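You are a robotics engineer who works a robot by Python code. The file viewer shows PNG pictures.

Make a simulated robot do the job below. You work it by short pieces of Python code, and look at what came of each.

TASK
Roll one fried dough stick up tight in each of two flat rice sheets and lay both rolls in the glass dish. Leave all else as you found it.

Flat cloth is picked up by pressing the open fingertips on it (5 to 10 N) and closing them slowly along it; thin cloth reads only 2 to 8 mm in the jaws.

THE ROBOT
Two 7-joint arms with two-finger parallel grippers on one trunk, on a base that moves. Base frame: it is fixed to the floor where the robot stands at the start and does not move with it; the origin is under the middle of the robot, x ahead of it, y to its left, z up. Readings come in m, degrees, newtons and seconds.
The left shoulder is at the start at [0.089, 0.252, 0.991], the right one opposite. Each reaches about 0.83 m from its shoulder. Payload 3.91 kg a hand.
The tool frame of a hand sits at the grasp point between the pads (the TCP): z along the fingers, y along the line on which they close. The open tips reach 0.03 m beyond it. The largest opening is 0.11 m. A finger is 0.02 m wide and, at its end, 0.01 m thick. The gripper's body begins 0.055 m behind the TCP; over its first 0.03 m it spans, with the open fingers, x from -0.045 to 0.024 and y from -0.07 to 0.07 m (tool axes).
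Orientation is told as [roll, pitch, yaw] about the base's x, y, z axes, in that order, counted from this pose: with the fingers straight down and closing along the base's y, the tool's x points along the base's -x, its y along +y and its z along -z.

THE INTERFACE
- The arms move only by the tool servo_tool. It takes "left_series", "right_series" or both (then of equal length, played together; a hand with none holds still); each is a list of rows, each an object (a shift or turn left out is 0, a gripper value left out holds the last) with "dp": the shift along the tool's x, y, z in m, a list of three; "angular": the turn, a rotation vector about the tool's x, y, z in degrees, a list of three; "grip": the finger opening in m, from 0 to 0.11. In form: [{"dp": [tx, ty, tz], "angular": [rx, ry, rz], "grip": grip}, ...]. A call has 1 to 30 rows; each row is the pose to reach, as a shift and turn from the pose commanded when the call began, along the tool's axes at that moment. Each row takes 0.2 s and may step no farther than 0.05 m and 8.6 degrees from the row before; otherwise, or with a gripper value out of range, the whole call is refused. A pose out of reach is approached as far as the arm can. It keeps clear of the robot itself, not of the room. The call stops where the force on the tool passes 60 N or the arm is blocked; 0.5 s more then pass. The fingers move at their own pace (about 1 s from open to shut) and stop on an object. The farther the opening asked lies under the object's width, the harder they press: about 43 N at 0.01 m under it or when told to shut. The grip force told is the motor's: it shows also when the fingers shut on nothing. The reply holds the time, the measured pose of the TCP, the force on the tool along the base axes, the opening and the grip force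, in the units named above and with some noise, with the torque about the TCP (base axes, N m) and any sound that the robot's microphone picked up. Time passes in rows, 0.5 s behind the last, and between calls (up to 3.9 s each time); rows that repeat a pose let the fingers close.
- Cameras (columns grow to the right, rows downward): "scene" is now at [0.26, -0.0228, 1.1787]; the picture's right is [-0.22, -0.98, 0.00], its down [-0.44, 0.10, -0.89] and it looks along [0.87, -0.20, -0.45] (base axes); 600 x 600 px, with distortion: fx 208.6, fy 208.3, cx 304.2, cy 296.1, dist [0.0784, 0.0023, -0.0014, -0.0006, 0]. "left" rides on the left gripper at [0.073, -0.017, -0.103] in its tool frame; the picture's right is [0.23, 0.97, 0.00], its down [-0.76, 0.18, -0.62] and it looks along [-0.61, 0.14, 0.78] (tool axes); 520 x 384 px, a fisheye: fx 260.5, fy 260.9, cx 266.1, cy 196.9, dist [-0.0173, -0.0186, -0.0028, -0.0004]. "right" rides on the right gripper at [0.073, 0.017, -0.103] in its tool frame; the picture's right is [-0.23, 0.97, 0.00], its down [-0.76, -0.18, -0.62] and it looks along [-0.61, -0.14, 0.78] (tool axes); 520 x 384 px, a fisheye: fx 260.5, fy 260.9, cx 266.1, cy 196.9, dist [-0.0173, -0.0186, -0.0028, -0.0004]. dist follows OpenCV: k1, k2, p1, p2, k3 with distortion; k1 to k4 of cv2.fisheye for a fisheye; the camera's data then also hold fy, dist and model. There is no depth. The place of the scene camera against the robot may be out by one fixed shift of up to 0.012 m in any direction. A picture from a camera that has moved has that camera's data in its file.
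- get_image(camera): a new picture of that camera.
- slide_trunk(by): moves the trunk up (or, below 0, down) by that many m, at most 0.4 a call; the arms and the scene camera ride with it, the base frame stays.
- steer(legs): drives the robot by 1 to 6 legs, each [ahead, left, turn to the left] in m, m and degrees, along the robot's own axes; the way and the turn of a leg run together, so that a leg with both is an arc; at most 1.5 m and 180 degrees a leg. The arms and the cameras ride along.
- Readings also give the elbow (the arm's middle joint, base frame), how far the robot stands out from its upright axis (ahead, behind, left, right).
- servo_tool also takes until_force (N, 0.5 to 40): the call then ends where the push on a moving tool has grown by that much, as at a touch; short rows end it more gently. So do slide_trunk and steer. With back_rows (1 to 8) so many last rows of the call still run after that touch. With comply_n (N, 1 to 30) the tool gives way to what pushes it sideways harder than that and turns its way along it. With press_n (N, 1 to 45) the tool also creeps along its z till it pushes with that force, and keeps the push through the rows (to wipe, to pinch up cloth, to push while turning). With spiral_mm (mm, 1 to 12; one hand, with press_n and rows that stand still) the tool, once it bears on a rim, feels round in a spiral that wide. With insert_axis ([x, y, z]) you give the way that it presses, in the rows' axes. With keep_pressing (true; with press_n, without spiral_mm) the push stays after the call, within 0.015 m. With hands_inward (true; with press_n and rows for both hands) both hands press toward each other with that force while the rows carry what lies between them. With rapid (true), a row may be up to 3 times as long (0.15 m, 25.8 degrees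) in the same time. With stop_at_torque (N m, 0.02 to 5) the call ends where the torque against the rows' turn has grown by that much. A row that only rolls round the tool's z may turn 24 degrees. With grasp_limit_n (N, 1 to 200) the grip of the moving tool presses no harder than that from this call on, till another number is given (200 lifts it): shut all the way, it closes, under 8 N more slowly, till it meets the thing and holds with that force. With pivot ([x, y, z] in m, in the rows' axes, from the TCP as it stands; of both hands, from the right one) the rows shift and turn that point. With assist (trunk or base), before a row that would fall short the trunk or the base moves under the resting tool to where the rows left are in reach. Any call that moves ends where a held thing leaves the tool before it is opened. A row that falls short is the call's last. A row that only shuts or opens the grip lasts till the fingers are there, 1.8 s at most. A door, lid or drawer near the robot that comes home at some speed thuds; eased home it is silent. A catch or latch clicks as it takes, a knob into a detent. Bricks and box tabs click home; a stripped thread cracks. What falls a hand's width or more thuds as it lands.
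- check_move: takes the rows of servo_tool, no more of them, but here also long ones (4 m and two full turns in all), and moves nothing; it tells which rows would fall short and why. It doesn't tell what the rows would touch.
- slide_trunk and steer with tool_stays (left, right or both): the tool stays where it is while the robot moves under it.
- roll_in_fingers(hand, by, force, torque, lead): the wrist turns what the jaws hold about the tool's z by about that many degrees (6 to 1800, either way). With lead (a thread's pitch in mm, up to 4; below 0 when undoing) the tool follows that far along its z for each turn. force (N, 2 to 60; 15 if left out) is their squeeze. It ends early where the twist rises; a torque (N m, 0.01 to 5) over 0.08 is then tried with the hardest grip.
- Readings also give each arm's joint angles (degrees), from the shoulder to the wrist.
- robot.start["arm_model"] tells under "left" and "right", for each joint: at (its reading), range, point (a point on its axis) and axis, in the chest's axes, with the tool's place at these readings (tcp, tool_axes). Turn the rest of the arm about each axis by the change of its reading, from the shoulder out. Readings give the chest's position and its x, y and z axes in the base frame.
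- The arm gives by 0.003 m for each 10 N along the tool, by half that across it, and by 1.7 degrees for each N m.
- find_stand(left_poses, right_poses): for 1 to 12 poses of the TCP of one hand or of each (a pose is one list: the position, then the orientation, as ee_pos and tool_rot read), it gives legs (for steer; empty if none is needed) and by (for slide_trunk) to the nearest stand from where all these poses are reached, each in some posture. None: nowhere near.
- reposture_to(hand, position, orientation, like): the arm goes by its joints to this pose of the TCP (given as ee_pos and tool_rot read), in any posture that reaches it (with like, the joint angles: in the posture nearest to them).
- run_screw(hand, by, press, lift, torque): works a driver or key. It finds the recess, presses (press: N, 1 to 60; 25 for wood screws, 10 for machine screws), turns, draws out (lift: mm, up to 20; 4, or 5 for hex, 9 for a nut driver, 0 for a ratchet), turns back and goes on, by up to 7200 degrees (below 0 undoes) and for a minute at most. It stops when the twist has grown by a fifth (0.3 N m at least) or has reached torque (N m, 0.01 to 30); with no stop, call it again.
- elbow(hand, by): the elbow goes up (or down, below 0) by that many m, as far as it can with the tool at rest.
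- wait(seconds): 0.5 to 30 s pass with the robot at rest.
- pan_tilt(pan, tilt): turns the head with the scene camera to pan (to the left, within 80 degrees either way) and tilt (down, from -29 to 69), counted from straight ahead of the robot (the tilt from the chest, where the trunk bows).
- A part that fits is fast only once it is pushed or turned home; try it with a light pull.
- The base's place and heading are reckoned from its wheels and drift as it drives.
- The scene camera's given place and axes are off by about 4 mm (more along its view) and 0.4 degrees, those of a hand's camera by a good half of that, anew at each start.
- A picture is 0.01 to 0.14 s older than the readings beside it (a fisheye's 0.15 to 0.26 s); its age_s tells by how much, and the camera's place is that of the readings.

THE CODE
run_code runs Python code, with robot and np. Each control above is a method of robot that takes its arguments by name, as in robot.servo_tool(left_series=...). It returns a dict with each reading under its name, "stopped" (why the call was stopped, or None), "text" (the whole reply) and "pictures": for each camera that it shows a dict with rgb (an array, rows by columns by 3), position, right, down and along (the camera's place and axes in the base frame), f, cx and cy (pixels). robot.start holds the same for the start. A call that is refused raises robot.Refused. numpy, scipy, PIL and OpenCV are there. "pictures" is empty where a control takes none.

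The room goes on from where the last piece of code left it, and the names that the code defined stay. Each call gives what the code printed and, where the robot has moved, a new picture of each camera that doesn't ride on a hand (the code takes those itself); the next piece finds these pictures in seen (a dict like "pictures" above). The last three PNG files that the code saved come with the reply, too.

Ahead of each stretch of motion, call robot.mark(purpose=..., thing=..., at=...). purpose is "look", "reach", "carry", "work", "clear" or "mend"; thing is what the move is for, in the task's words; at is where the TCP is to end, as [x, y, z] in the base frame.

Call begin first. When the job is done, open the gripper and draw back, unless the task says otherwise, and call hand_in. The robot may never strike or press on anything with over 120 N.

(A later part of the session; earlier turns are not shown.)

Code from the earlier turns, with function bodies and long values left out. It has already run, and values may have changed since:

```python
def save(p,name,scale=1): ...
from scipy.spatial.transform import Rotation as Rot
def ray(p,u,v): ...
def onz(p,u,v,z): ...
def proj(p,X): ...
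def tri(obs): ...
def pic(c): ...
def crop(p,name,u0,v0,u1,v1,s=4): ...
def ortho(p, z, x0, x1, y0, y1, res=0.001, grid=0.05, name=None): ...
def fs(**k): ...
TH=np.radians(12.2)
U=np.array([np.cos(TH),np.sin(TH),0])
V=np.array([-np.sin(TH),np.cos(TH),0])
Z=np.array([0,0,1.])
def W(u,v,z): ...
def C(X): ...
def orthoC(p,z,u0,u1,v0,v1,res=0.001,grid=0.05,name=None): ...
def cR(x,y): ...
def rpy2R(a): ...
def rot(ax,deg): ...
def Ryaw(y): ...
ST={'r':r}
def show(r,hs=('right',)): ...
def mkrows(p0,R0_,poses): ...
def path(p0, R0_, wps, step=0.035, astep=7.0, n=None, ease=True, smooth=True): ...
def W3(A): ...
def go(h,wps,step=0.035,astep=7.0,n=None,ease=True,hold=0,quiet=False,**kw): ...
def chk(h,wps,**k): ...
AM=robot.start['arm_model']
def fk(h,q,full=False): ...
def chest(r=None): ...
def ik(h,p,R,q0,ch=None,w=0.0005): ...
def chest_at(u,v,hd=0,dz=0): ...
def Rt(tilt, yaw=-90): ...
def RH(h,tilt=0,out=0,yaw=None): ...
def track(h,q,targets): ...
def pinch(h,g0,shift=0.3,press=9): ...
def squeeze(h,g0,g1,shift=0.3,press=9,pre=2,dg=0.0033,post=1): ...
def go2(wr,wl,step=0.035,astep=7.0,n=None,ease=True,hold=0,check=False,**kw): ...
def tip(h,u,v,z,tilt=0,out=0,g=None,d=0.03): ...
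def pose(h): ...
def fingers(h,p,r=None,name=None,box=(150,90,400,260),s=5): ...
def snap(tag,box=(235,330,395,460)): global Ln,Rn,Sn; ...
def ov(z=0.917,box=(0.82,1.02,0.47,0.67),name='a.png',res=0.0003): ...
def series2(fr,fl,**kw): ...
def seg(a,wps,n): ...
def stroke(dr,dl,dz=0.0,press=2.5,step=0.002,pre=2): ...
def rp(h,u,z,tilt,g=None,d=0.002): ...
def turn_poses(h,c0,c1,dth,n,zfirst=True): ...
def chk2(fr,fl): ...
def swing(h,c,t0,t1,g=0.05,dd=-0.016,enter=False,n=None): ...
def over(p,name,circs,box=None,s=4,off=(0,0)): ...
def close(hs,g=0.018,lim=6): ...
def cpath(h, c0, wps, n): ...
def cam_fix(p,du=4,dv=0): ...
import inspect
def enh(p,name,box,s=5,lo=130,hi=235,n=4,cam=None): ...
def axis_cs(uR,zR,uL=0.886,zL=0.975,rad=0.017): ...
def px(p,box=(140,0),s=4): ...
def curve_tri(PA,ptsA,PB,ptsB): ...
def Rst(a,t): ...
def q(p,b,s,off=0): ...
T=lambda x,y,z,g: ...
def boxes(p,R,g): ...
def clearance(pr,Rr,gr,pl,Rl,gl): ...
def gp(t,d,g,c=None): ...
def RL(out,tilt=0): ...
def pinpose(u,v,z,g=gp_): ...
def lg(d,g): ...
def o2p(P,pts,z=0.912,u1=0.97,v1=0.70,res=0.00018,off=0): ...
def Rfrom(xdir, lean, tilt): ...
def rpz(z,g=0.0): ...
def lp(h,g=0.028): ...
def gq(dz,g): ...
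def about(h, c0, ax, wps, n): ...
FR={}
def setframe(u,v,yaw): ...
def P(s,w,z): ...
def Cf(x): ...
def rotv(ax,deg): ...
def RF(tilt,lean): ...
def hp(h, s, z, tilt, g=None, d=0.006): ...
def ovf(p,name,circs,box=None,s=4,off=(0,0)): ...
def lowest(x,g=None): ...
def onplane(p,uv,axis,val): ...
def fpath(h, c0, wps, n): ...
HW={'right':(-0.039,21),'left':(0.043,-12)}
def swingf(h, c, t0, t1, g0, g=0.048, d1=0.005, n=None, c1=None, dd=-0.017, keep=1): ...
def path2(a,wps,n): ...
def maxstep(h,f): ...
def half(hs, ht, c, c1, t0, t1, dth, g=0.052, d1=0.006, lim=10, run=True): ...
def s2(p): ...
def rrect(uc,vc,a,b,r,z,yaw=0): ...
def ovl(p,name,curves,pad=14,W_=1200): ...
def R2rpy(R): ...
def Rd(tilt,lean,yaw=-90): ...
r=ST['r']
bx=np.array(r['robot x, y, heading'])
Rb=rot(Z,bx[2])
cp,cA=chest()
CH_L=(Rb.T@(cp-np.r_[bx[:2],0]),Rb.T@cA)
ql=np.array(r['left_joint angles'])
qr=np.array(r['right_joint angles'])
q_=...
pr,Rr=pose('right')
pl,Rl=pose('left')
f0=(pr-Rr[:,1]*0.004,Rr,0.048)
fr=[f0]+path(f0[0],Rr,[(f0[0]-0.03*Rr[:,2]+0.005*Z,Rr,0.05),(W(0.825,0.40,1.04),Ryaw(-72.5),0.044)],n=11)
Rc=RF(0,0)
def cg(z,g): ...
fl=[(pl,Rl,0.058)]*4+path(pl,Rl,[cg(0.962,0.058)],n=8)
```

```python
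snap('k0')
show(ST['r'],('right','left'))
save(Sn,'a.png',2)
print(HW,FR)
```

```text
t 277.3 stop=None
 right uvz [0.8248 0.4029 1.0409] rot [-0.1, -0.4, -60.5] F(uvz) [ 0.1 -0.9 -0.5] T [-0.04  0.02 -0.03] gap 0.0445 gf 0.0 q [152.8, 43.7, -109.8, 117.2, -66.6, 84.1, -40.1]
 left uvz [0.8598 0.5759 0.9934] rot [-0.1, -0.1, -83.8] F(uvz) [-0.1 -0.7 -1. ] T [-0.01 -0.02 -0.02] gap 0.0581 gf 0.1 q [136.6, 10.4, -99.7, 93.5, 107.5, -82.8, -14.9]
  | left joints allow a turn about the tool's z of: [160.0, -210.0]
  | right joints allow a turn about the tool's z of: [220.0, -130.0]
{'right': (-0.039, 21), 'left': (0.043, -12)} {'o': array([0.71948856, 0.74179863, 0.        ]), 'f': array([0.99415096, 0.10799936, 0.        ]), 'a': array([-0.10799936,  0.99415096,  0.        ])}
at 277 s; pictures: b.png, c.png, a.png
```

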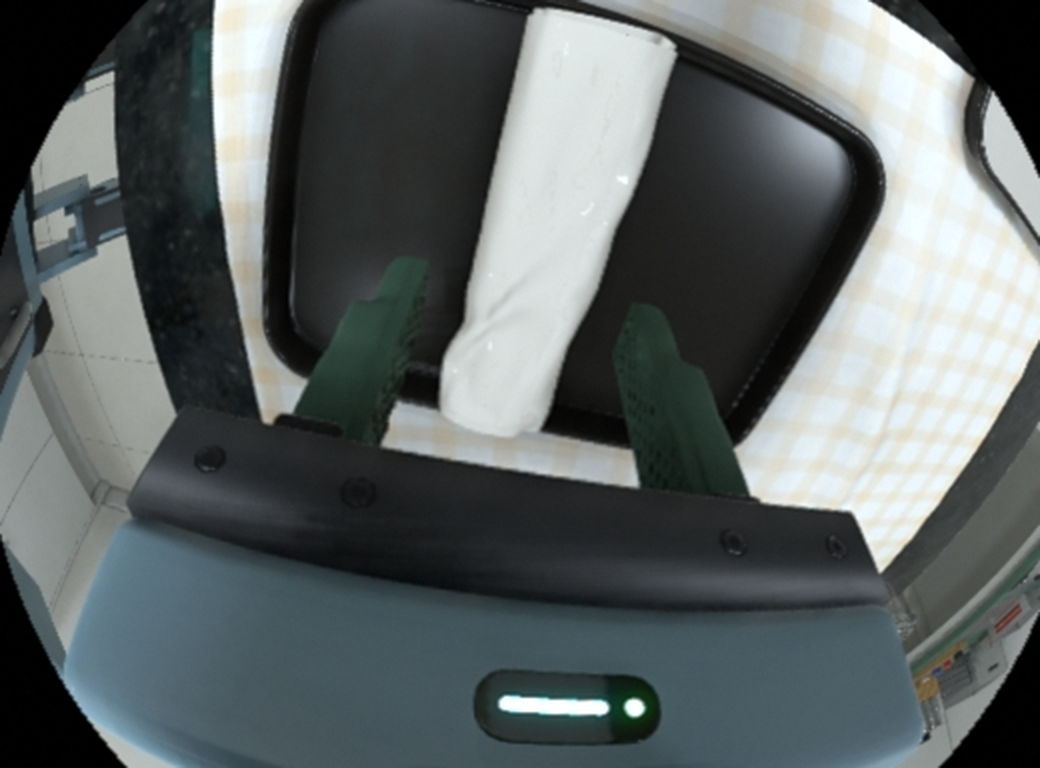

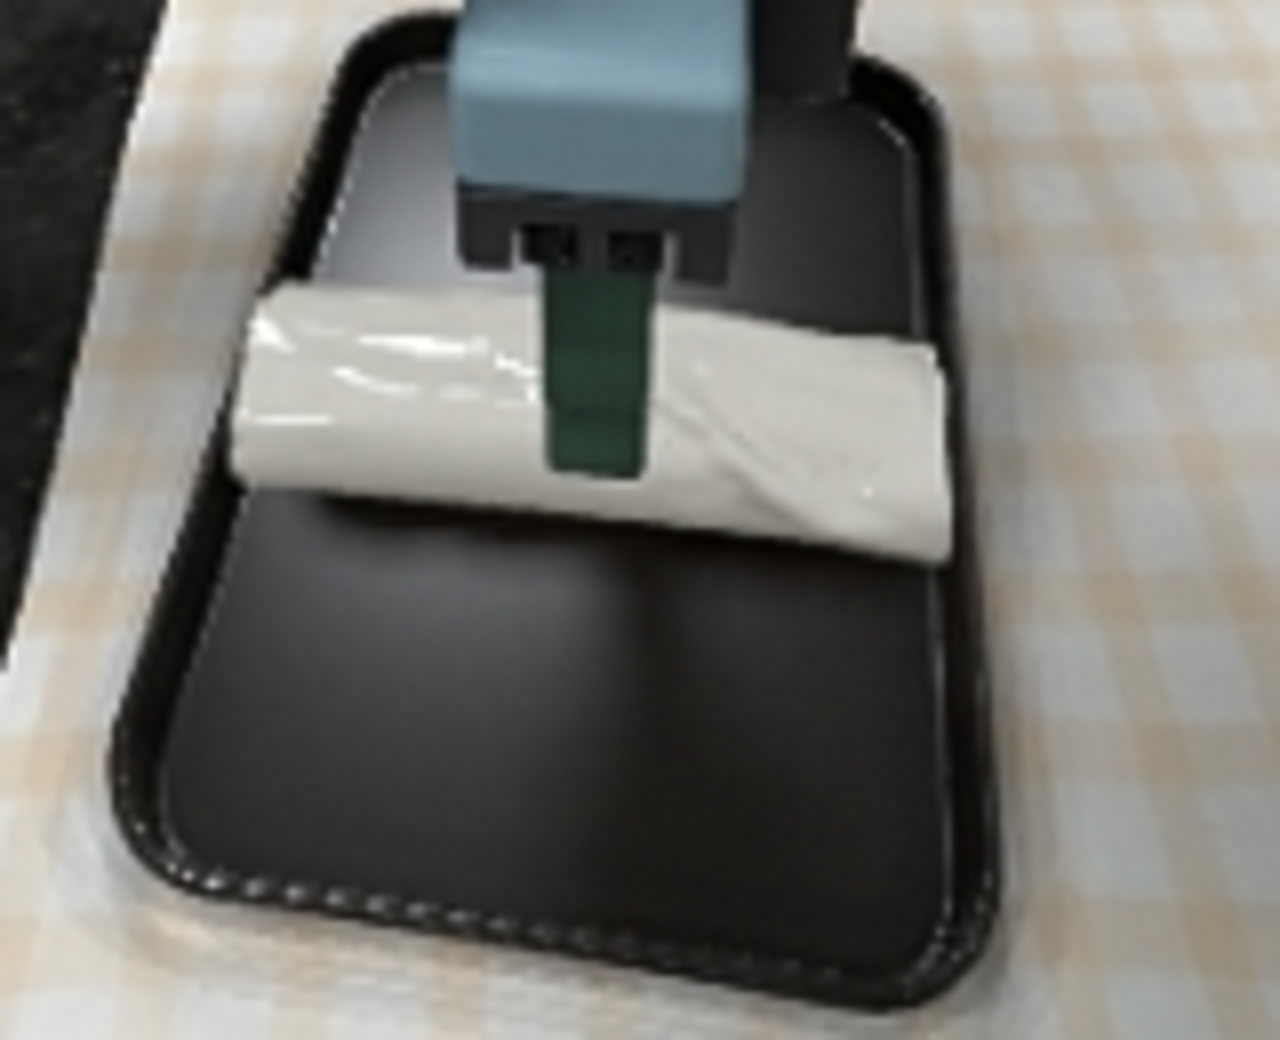

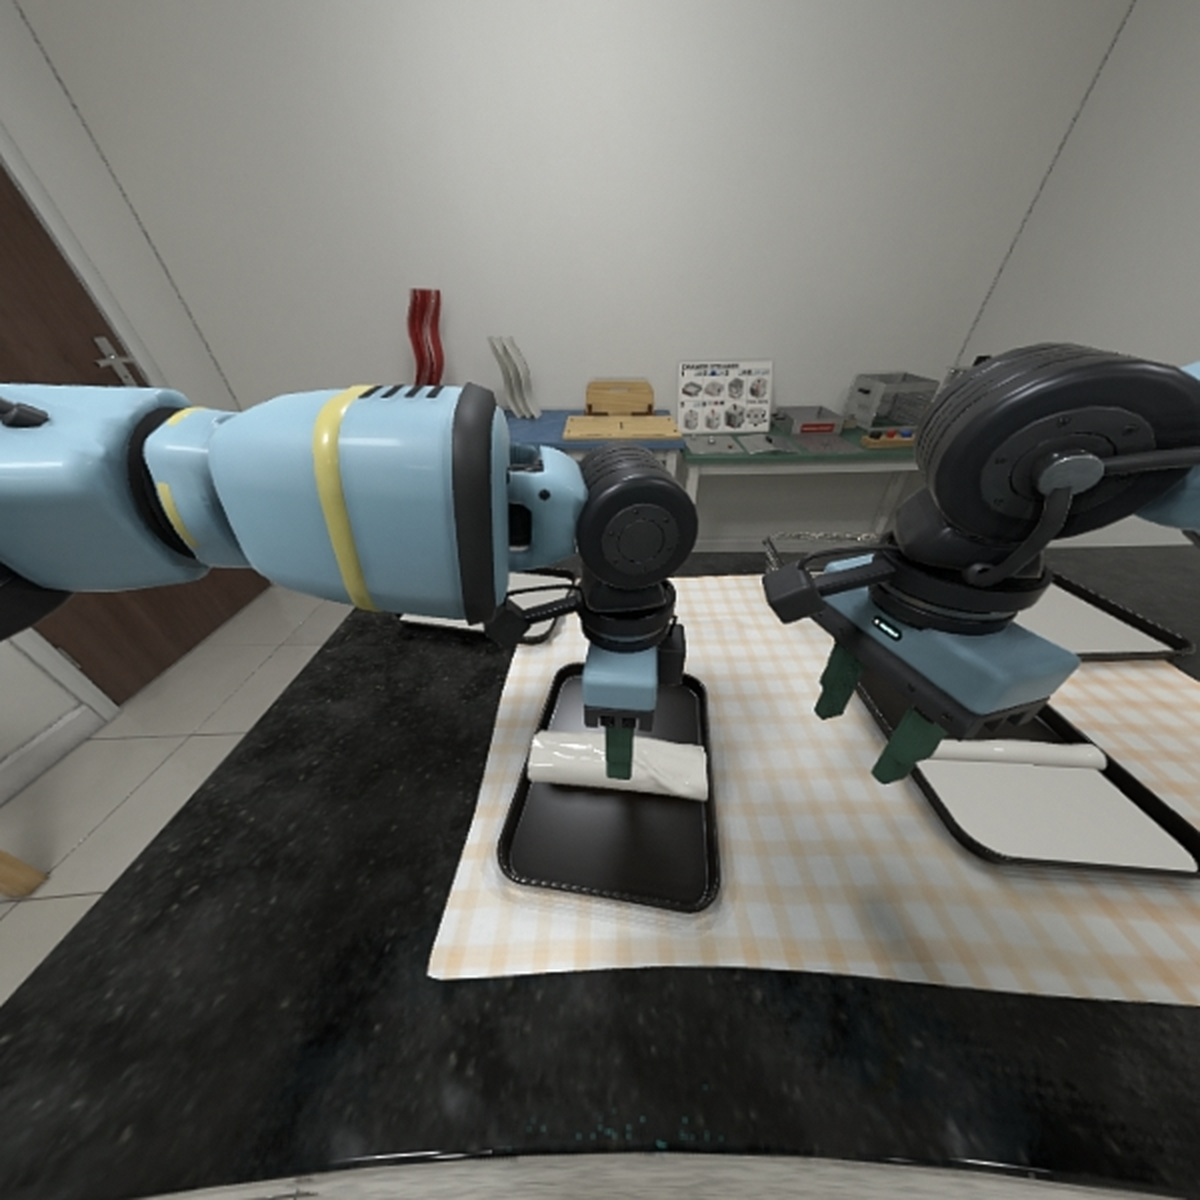

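```python
orthoC(Ln,0.924,0.76,0.96,0.45,0.70,res=0.00025,grid=0.02,name='a.png')
orthoC(Sn,0.924,0.76,0.96,0.45,0.70,res=0.00025,grid=0.02,name='b.png')
save(Rn,'c.png',2)
print(C(cg(0.91,0.058)[0]))
```

```text
[0.8604 0.577  0.94  ]
at 277 s; pictures: a.png, b.png, c.png
```

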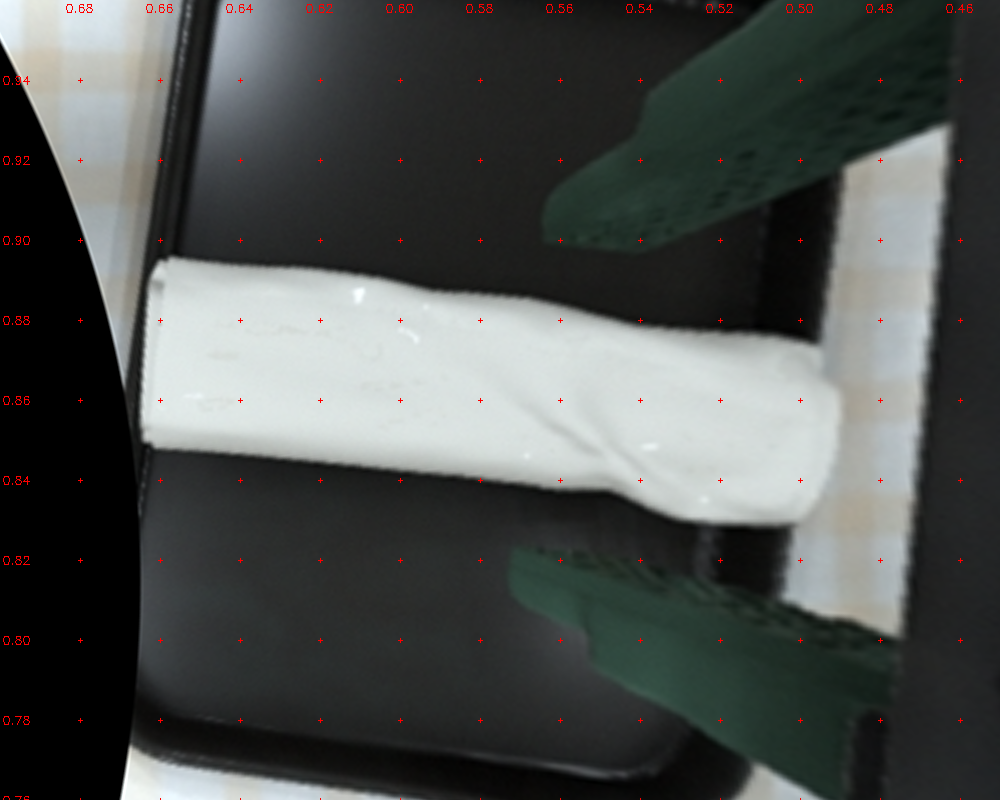

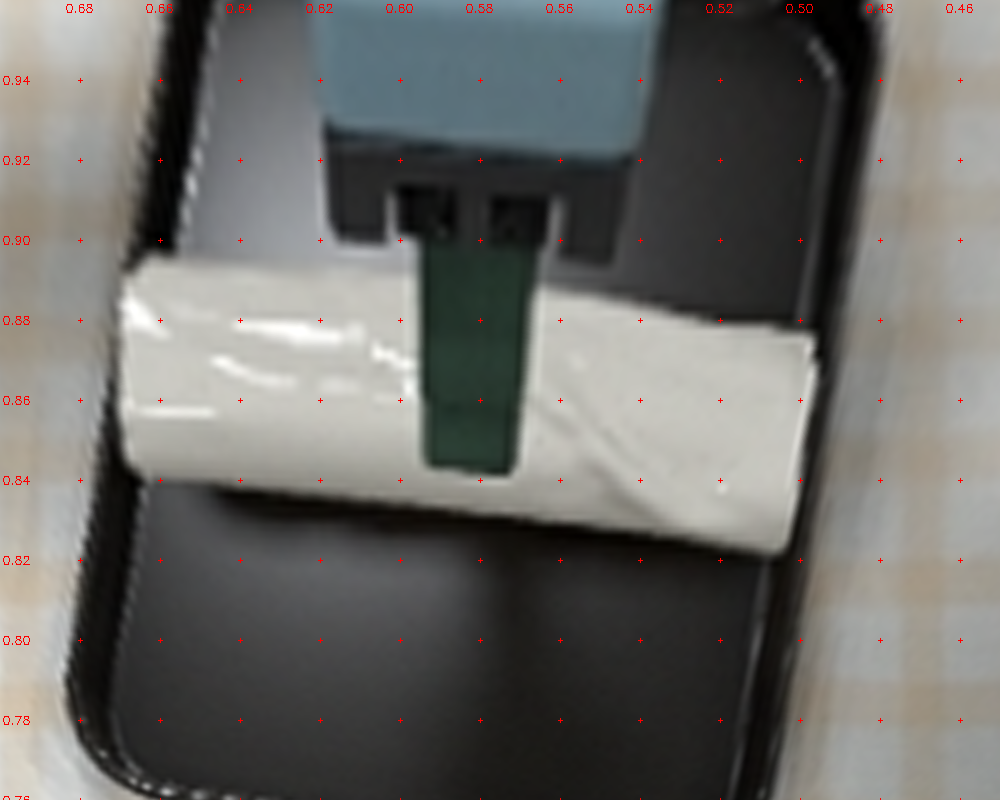

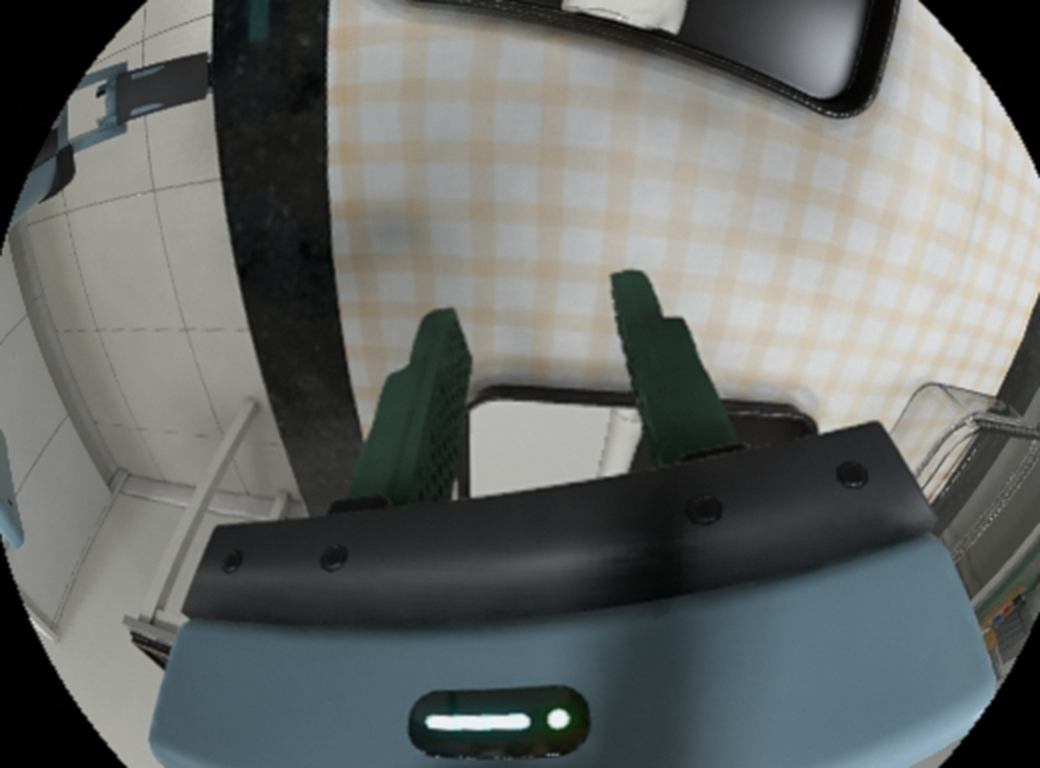

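```python
Rc=RF(0,0)
pg=W(0.8645,0.579,0.940)
robot.mark(purpose='reach',thing='first roll',at=pg.tolist())
r=go('left',[(W(0.8645,0.579,0.965),Rc,0.058),(pg,Rc,0.058)],n=6)
close(('left',),g=0.012,lim=9)
snap('k1')
```

```text
t 278.8 stop=None
 left uvz [0.8651 0.5789 0.9395] rot [0.2, 0.2, -83.6] F(uvz) [-0.6  0.  -0.3] T [-0.03 -0.03  0.  ] gap 0.0581 gf 0.1 q [133.6, 9.9, -104.1, 94.0, 103.7, -78.0, -14.4]
  | left joints allow a turn about the tool's z of: [150.0, -210.0]
t 280.6 stop=None
 left uvz [0.8646 0.5788 0.9396] rot [0.2, 0.2, -83.6] F(uvz) [-1.1  0.2 -0.5] T [ 0.02 -0.05  0.  ] gap 0.0402 gf 9.4 q [133.6, 9.9, -104.1, 94.1, 103.7, -78.0, -14.3]
  | left joints allow a turn about the tool's z of: [150.0, -210.0]
at 281 s; pictures: scene, a.png, b.png, c.png
```

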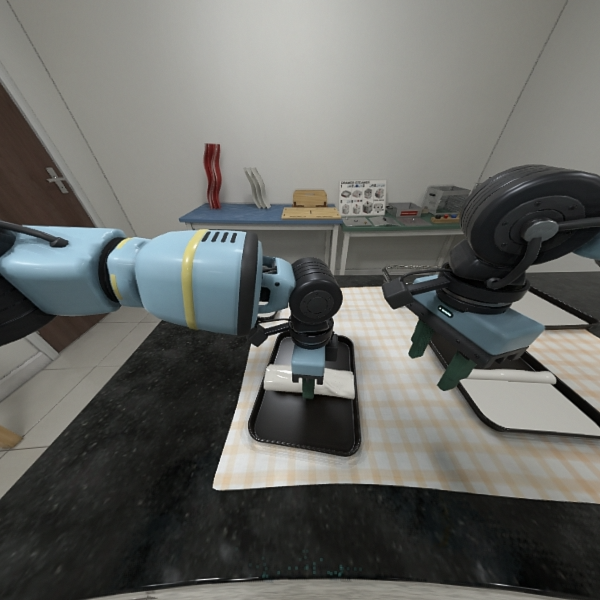

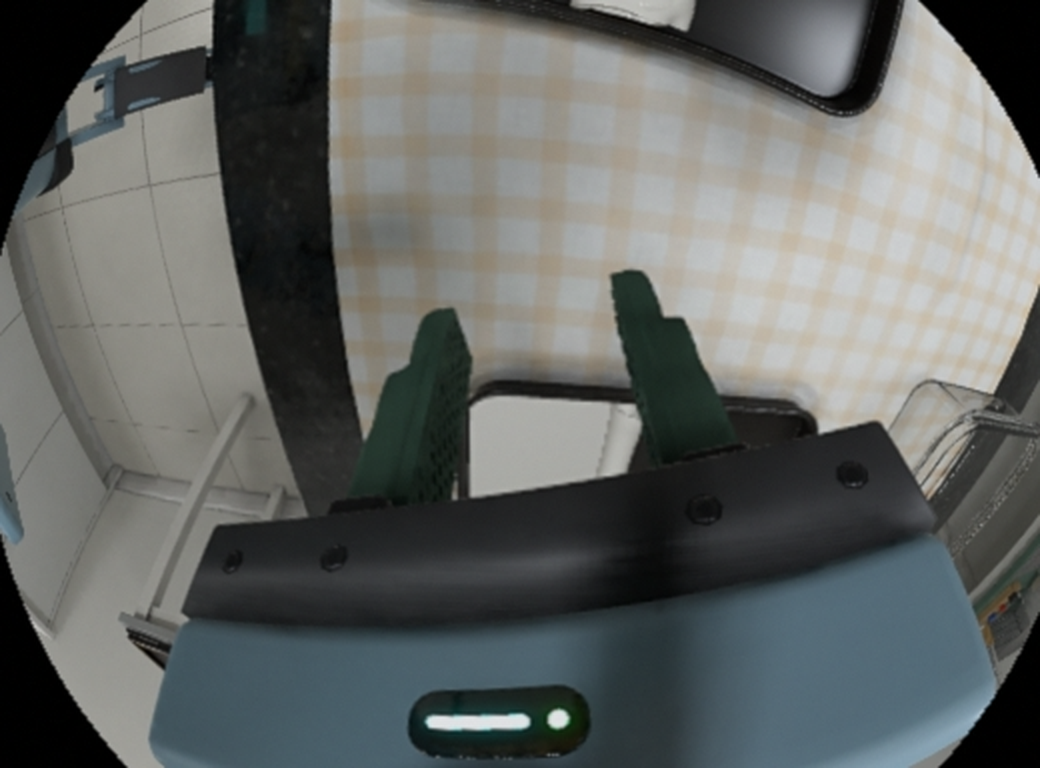

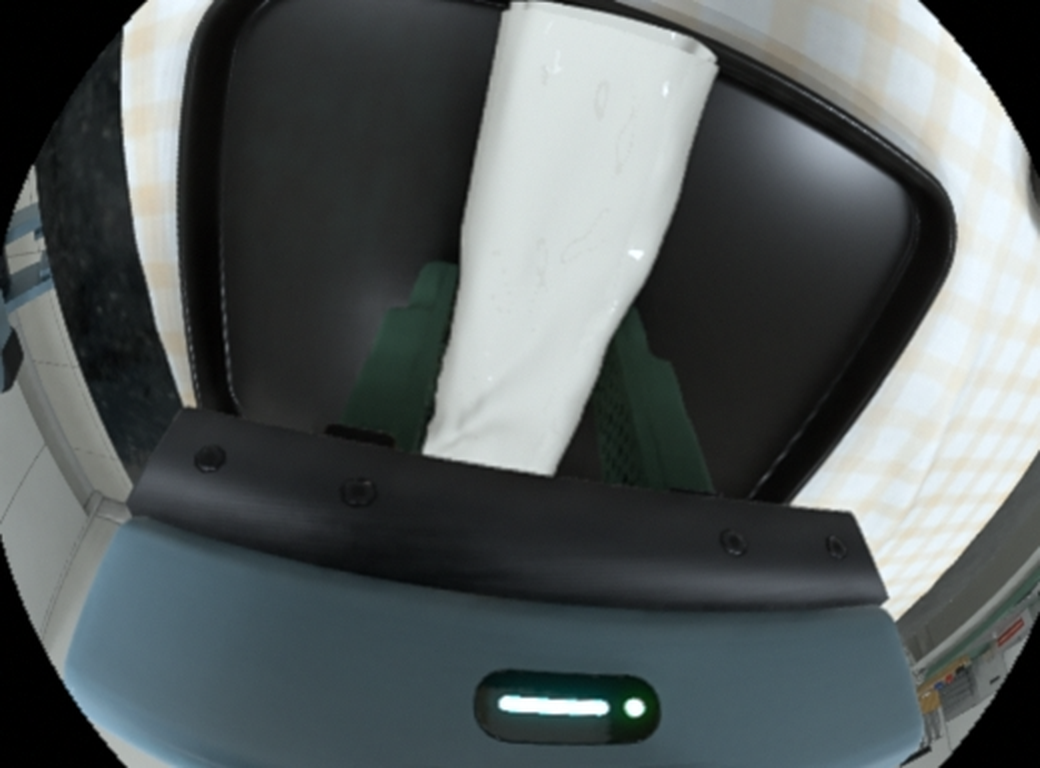

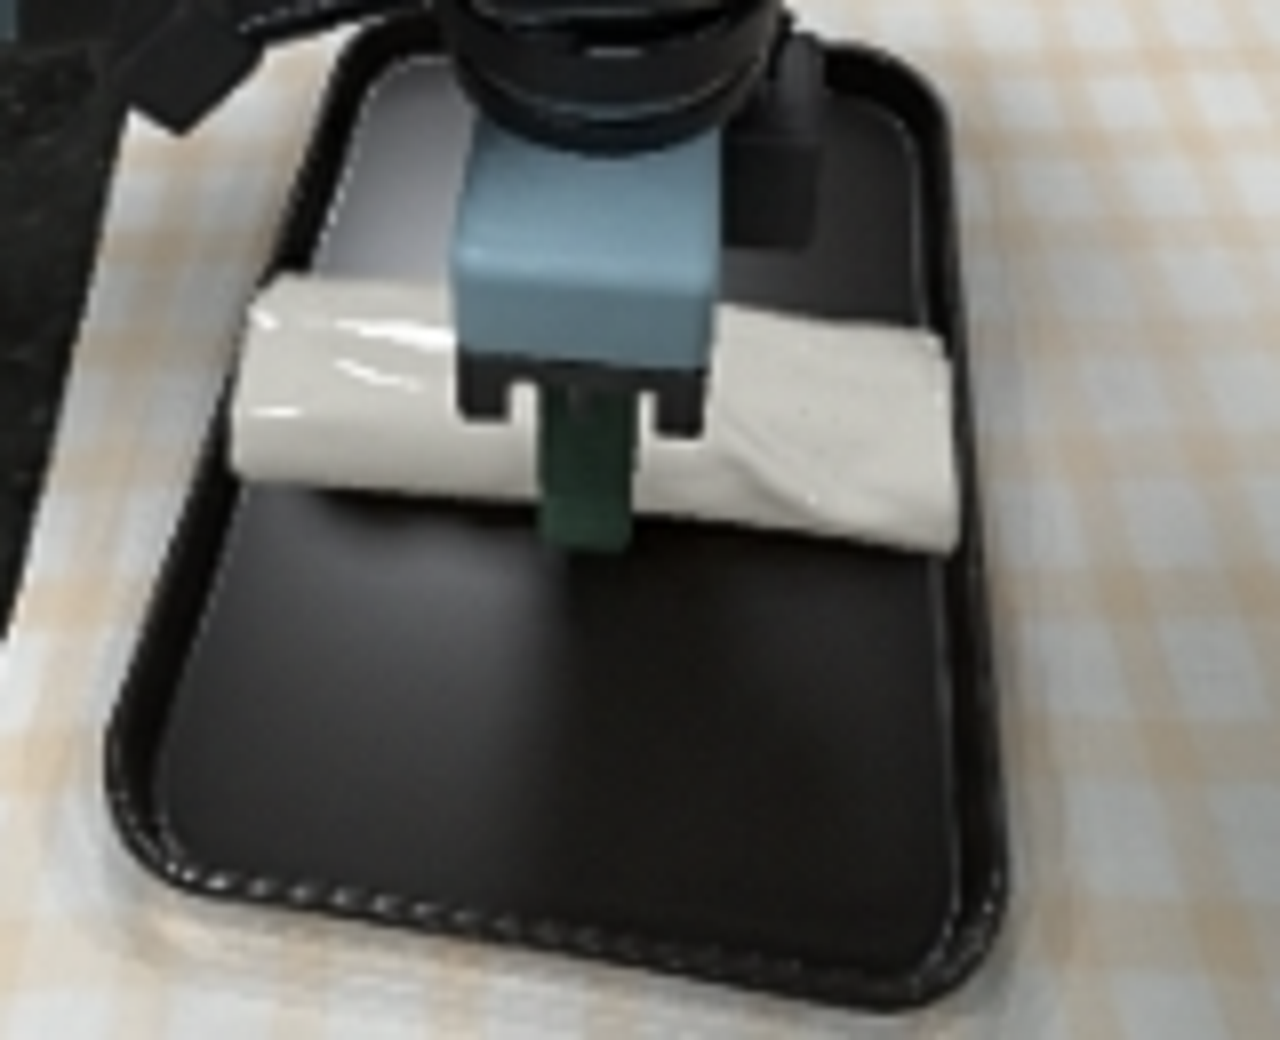

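```python
pl=W(0.875,0.60,1.045)
robot.mark(purpose='carry',thing='first roll',at=pl.tolist())
r=go('left',[(W(0.8645,0.579,0.975),Rc),(pl,Rc)],n=8)
snap('k2',box=(220,290,400,440))
```

```text
t 282.7 stop=None
 left uvz [0.8782 0.6002 1.0442] rot [-0.2, -0.1, -84.1] F(uvz) [ 0.4  0.5 -1.7] T [ 0.04 -0.01  0.03] gap 0.0402 gf 9.5 q [140.2, 13.3, -97.2, 90.0, 111.2, -88.2, -20.7]
  | left joints allow a turn about the tool's z of: [150.0, -210.0]
at 283 s; pictures: scene, a.png, b.png, c.png
```

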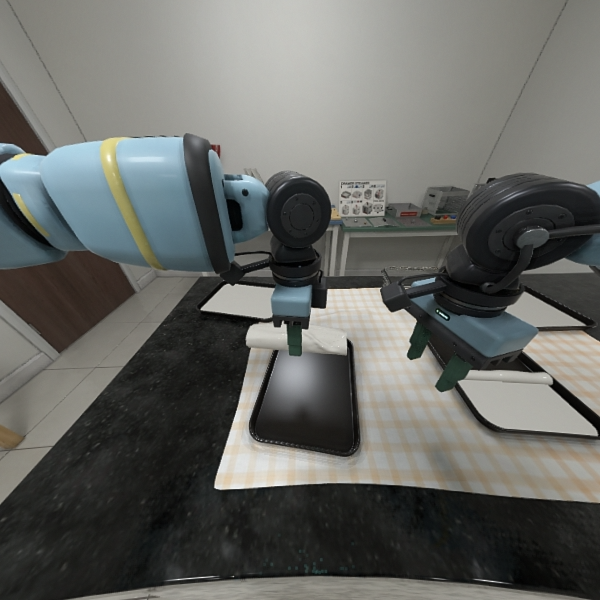

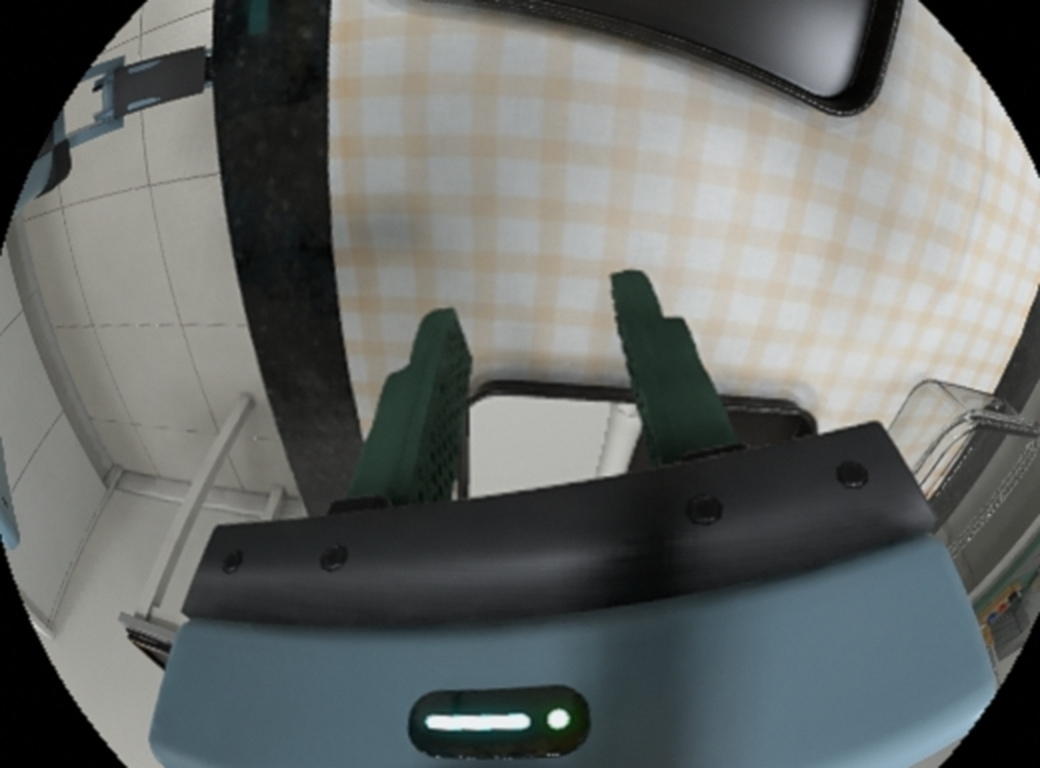

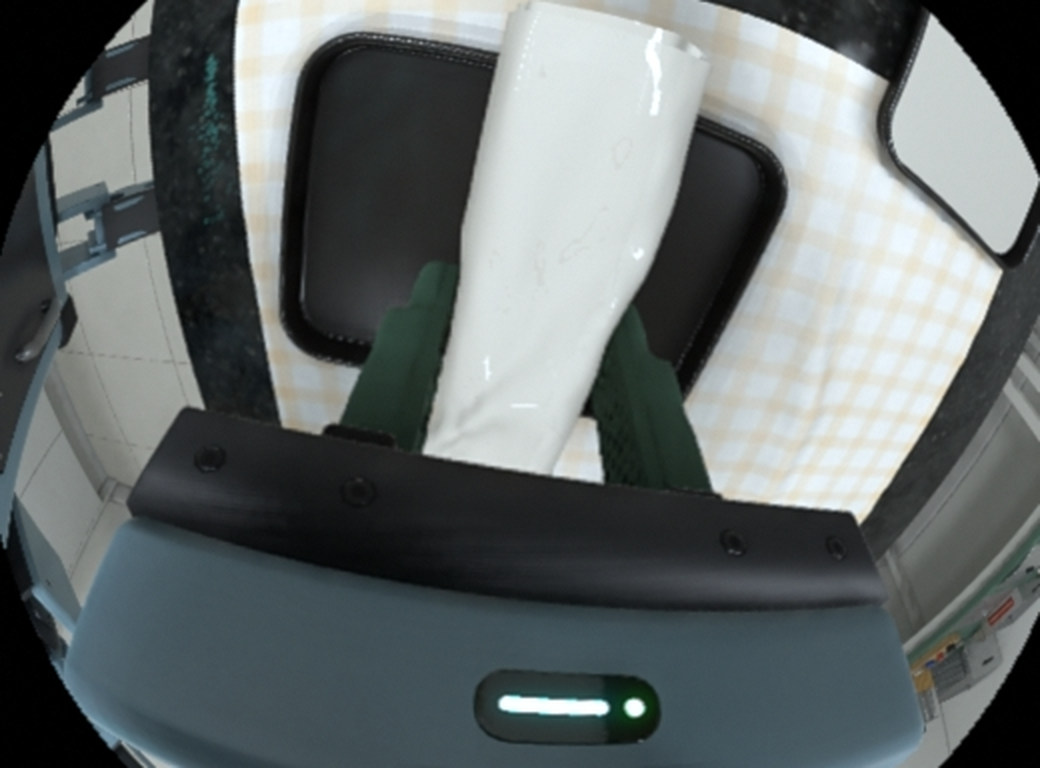

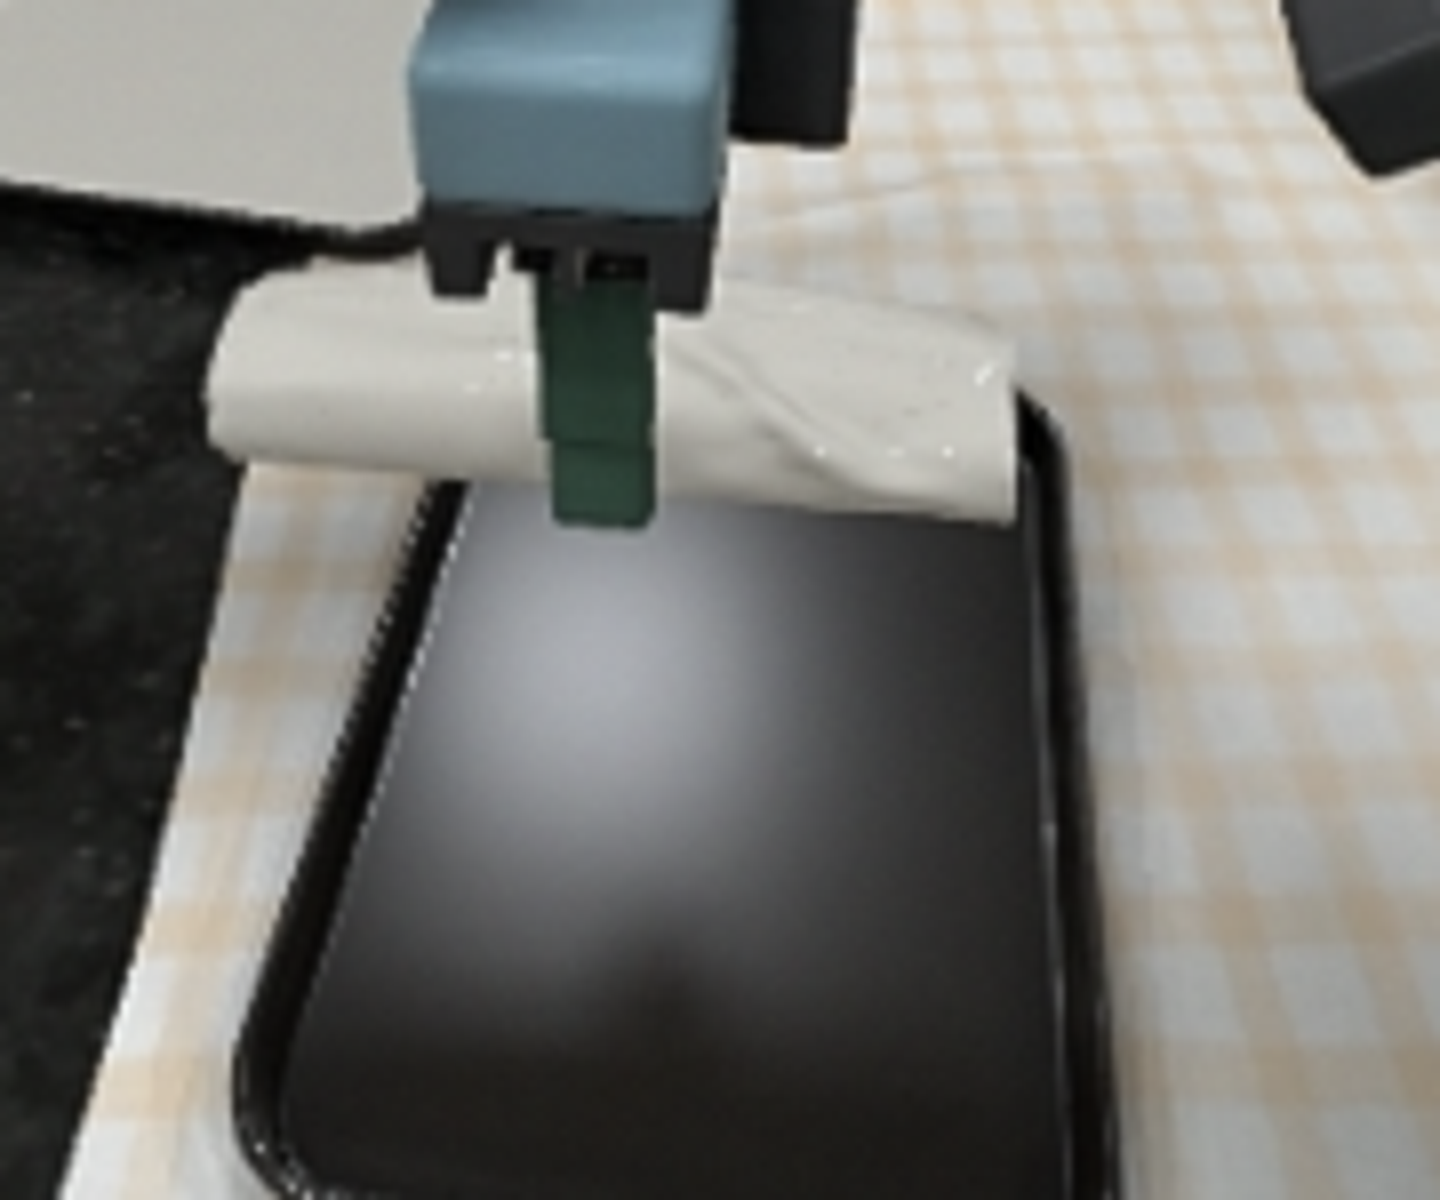

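```python
print(robot.start['text'])
save(Ln,'a.png',3)
```

```text
time: 0.0
left_ee_pos: [0.473, 0.128, 1.1242]
left_tool_rot: [-0.1, -0.1, 0.1]
left_wrist_force: [-0.2, 0.7, 0.6]
left_ft_torque: [-0.04, 0.01, -0.02]
left_finger_gap: 0.11
left_grip_force: 0.1
left_joint angles: [160.1, 25.9, -80.6, 84.0, 120.5, -115.2, 67.8]
left_elbow: [0.3479, 0.3729, 1.1691]
right_ee_pos: [0.372, -0.2198, 1.08]
right_tool_rot: [-0.1, -0.1, 0.0]
right_wrist_force: [0.6, -0.6, -0.1]
right_ft_torque: [-0.01, 0.02, -0.01]
right_finger_gap: 0.1103
right_grip_force: 0.0
right_joint angles: [156.8, 47.9, -72.5, 114.2, -51.5, 115.2, -101.5]
right_elbow: [0.2956, -0.4789, 1.1214]
trunk travel left (down, up): [-0.25, 0.264]
robot x, y, heading: [0.0005, 0.0027, -0.2]
stands out: [0.521, 0.321, 0.443, 0.551]
chest position: [0.0733, -0.0005, 1.0037]
chest axes: [[0.8068, 0.0, -0.5908], [0.0, 1.0, 0.0], [0.5908, 0.0, 0.8068]]
head pan, tilt: [-12.8, 27.0]
at 283 s; pictures: a.png
```

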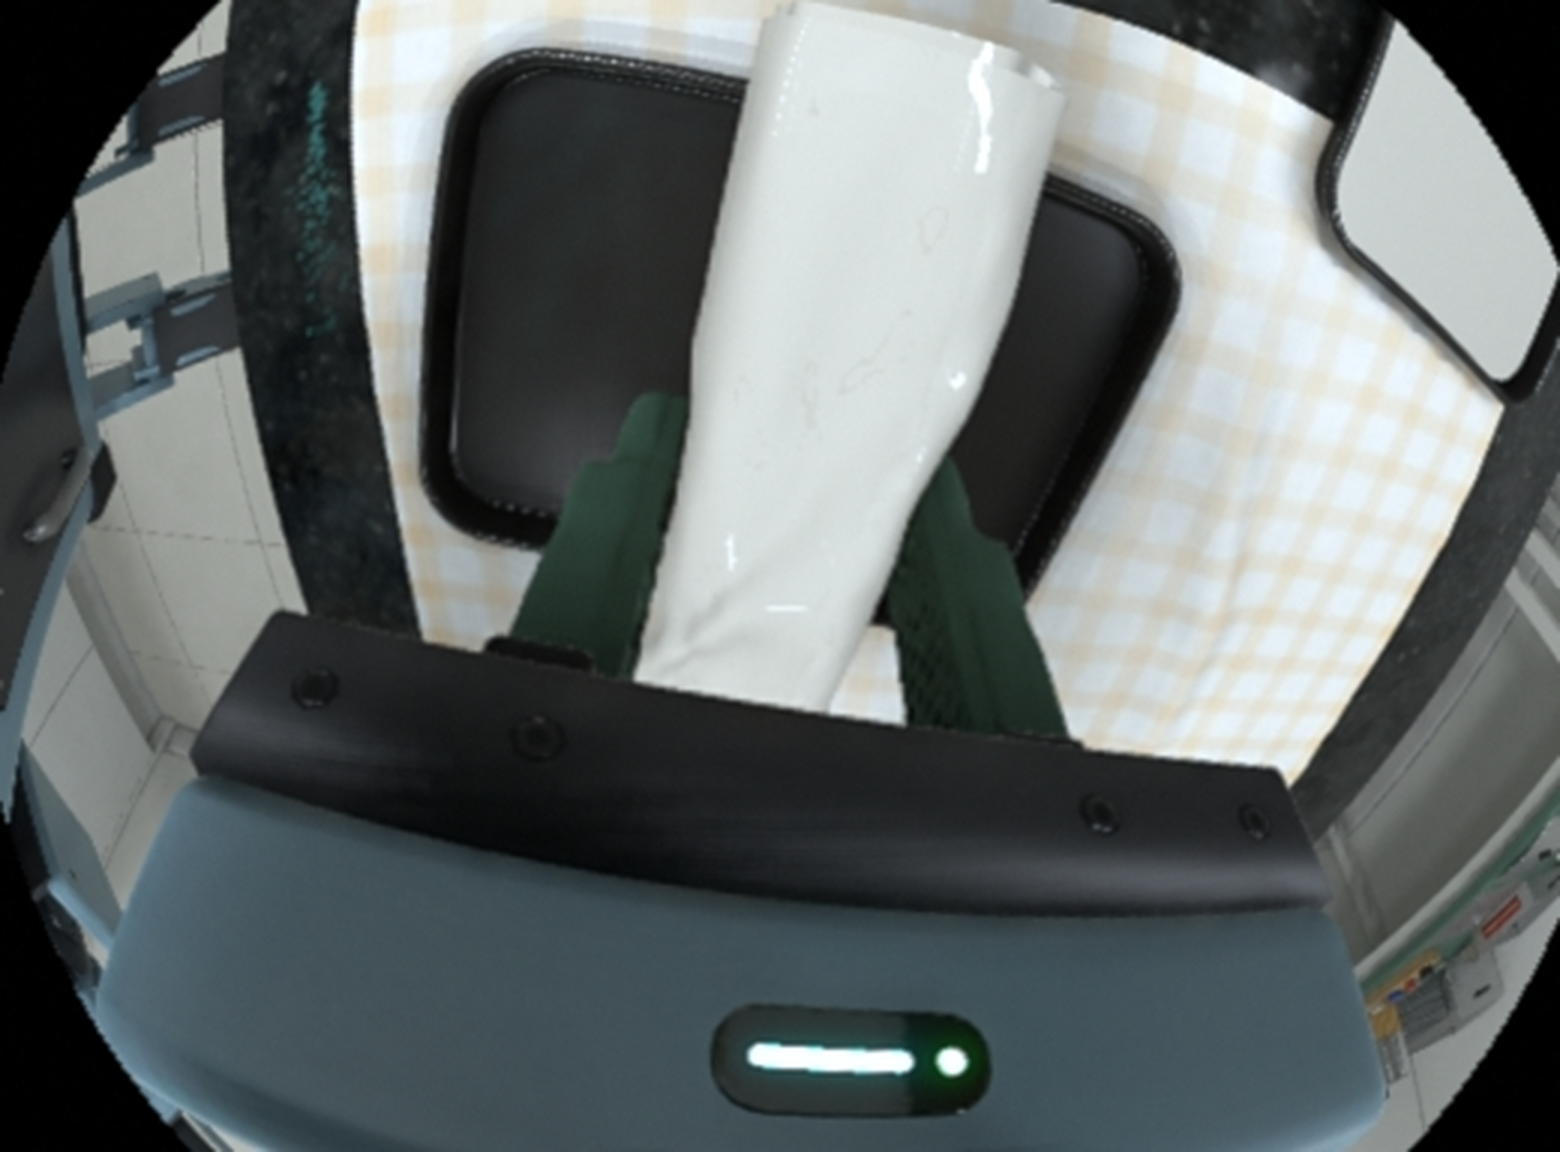

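```python
def leg_to(u,v,hd,fr=None):
    # arc leg from the present (or given) stand to counter coords u,v, heading hd rel. to U
    if fr is None:
        x,y,h=ST['r']['robot x, y, heading'];c=C(np.array([x,y,0]));fr=(c[0],c[1],h-np.degrees(TH))
    h0=np.radians(fr[2]);th=np.radians(hd-fr[2])
    D=np.array([[np.cos(h0),np.sin(h0)],[-np.sin(h0),np.cos(h0)]])@np.array([u-fr[0],v-fr[1]])
    if abs(th)>1e-6:
        Vm=np.array([[np.sin(th),-(1-np.cos(th))],[1-np.cos(th),np.sin(th)]])/th;D=np.linalg.solve(Vm,D)
    return [round(float(D[0]),4),round(float(D[1]),4),round(float(np.degrees(th)),2)]
def stand():
    x,y,h=ST['r']['robot x, y, heading'];c=C(np.array([x,y,0]));return (round(c[0],4),round(c[1],4),round(h-np.degrees(TH),2))
L=leg_to(0.395,0.0,-15);print(L)
robot.mark(purpose='carry',thing='first roll (to the glass dish)',at=W(0.853,-0.11,1.045).tolist())
r=robot.steer(legs=[L]);ST['r']=r;show(r,('right','left'));print(stand())
snap('k3',box=(100,230,300,400))
```

```text
[0.0762, -0.5915, -14.5]
t 288.0 stop=stopped in leg 1: the robot was blocked (the scanner: something stands in the base's way); the commanded pose is now the measured one
 right uvz [0.8258 0.3064 1.0407] rot [-0.1, -0.5, -62.3] F(uvz) [ 0.  -0.3 -0.5] T [-0.   -0.01 -0.02] gap 0.0445 gf 0.0 q [152.6, 43.6, -109.8, 117.1, -66.6, 84.0, -40.1]
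 left uvz [0.8846 0.5031 1.0426] rot [-0.3, 0.0, -85.9] F(uvz) [-0.5  0.  -0.7] T [ 0.01 -0.03  0.  ] gap 0.0402 gf 8.6 q [140.2, 13.2, -97.2, 90.1, 111.2, -88.1, -20.6]
  | stops so far: 1
  | stopped in leg 1: the robot was blocked (the scanner: something stands in the base's way); the commanded pose is now the measured one
(np.float64(0.4068), np.float64(0.5154), np.float64(-2.6))
at 288 s; pictures: scene, a.png, b.png, c.png
```

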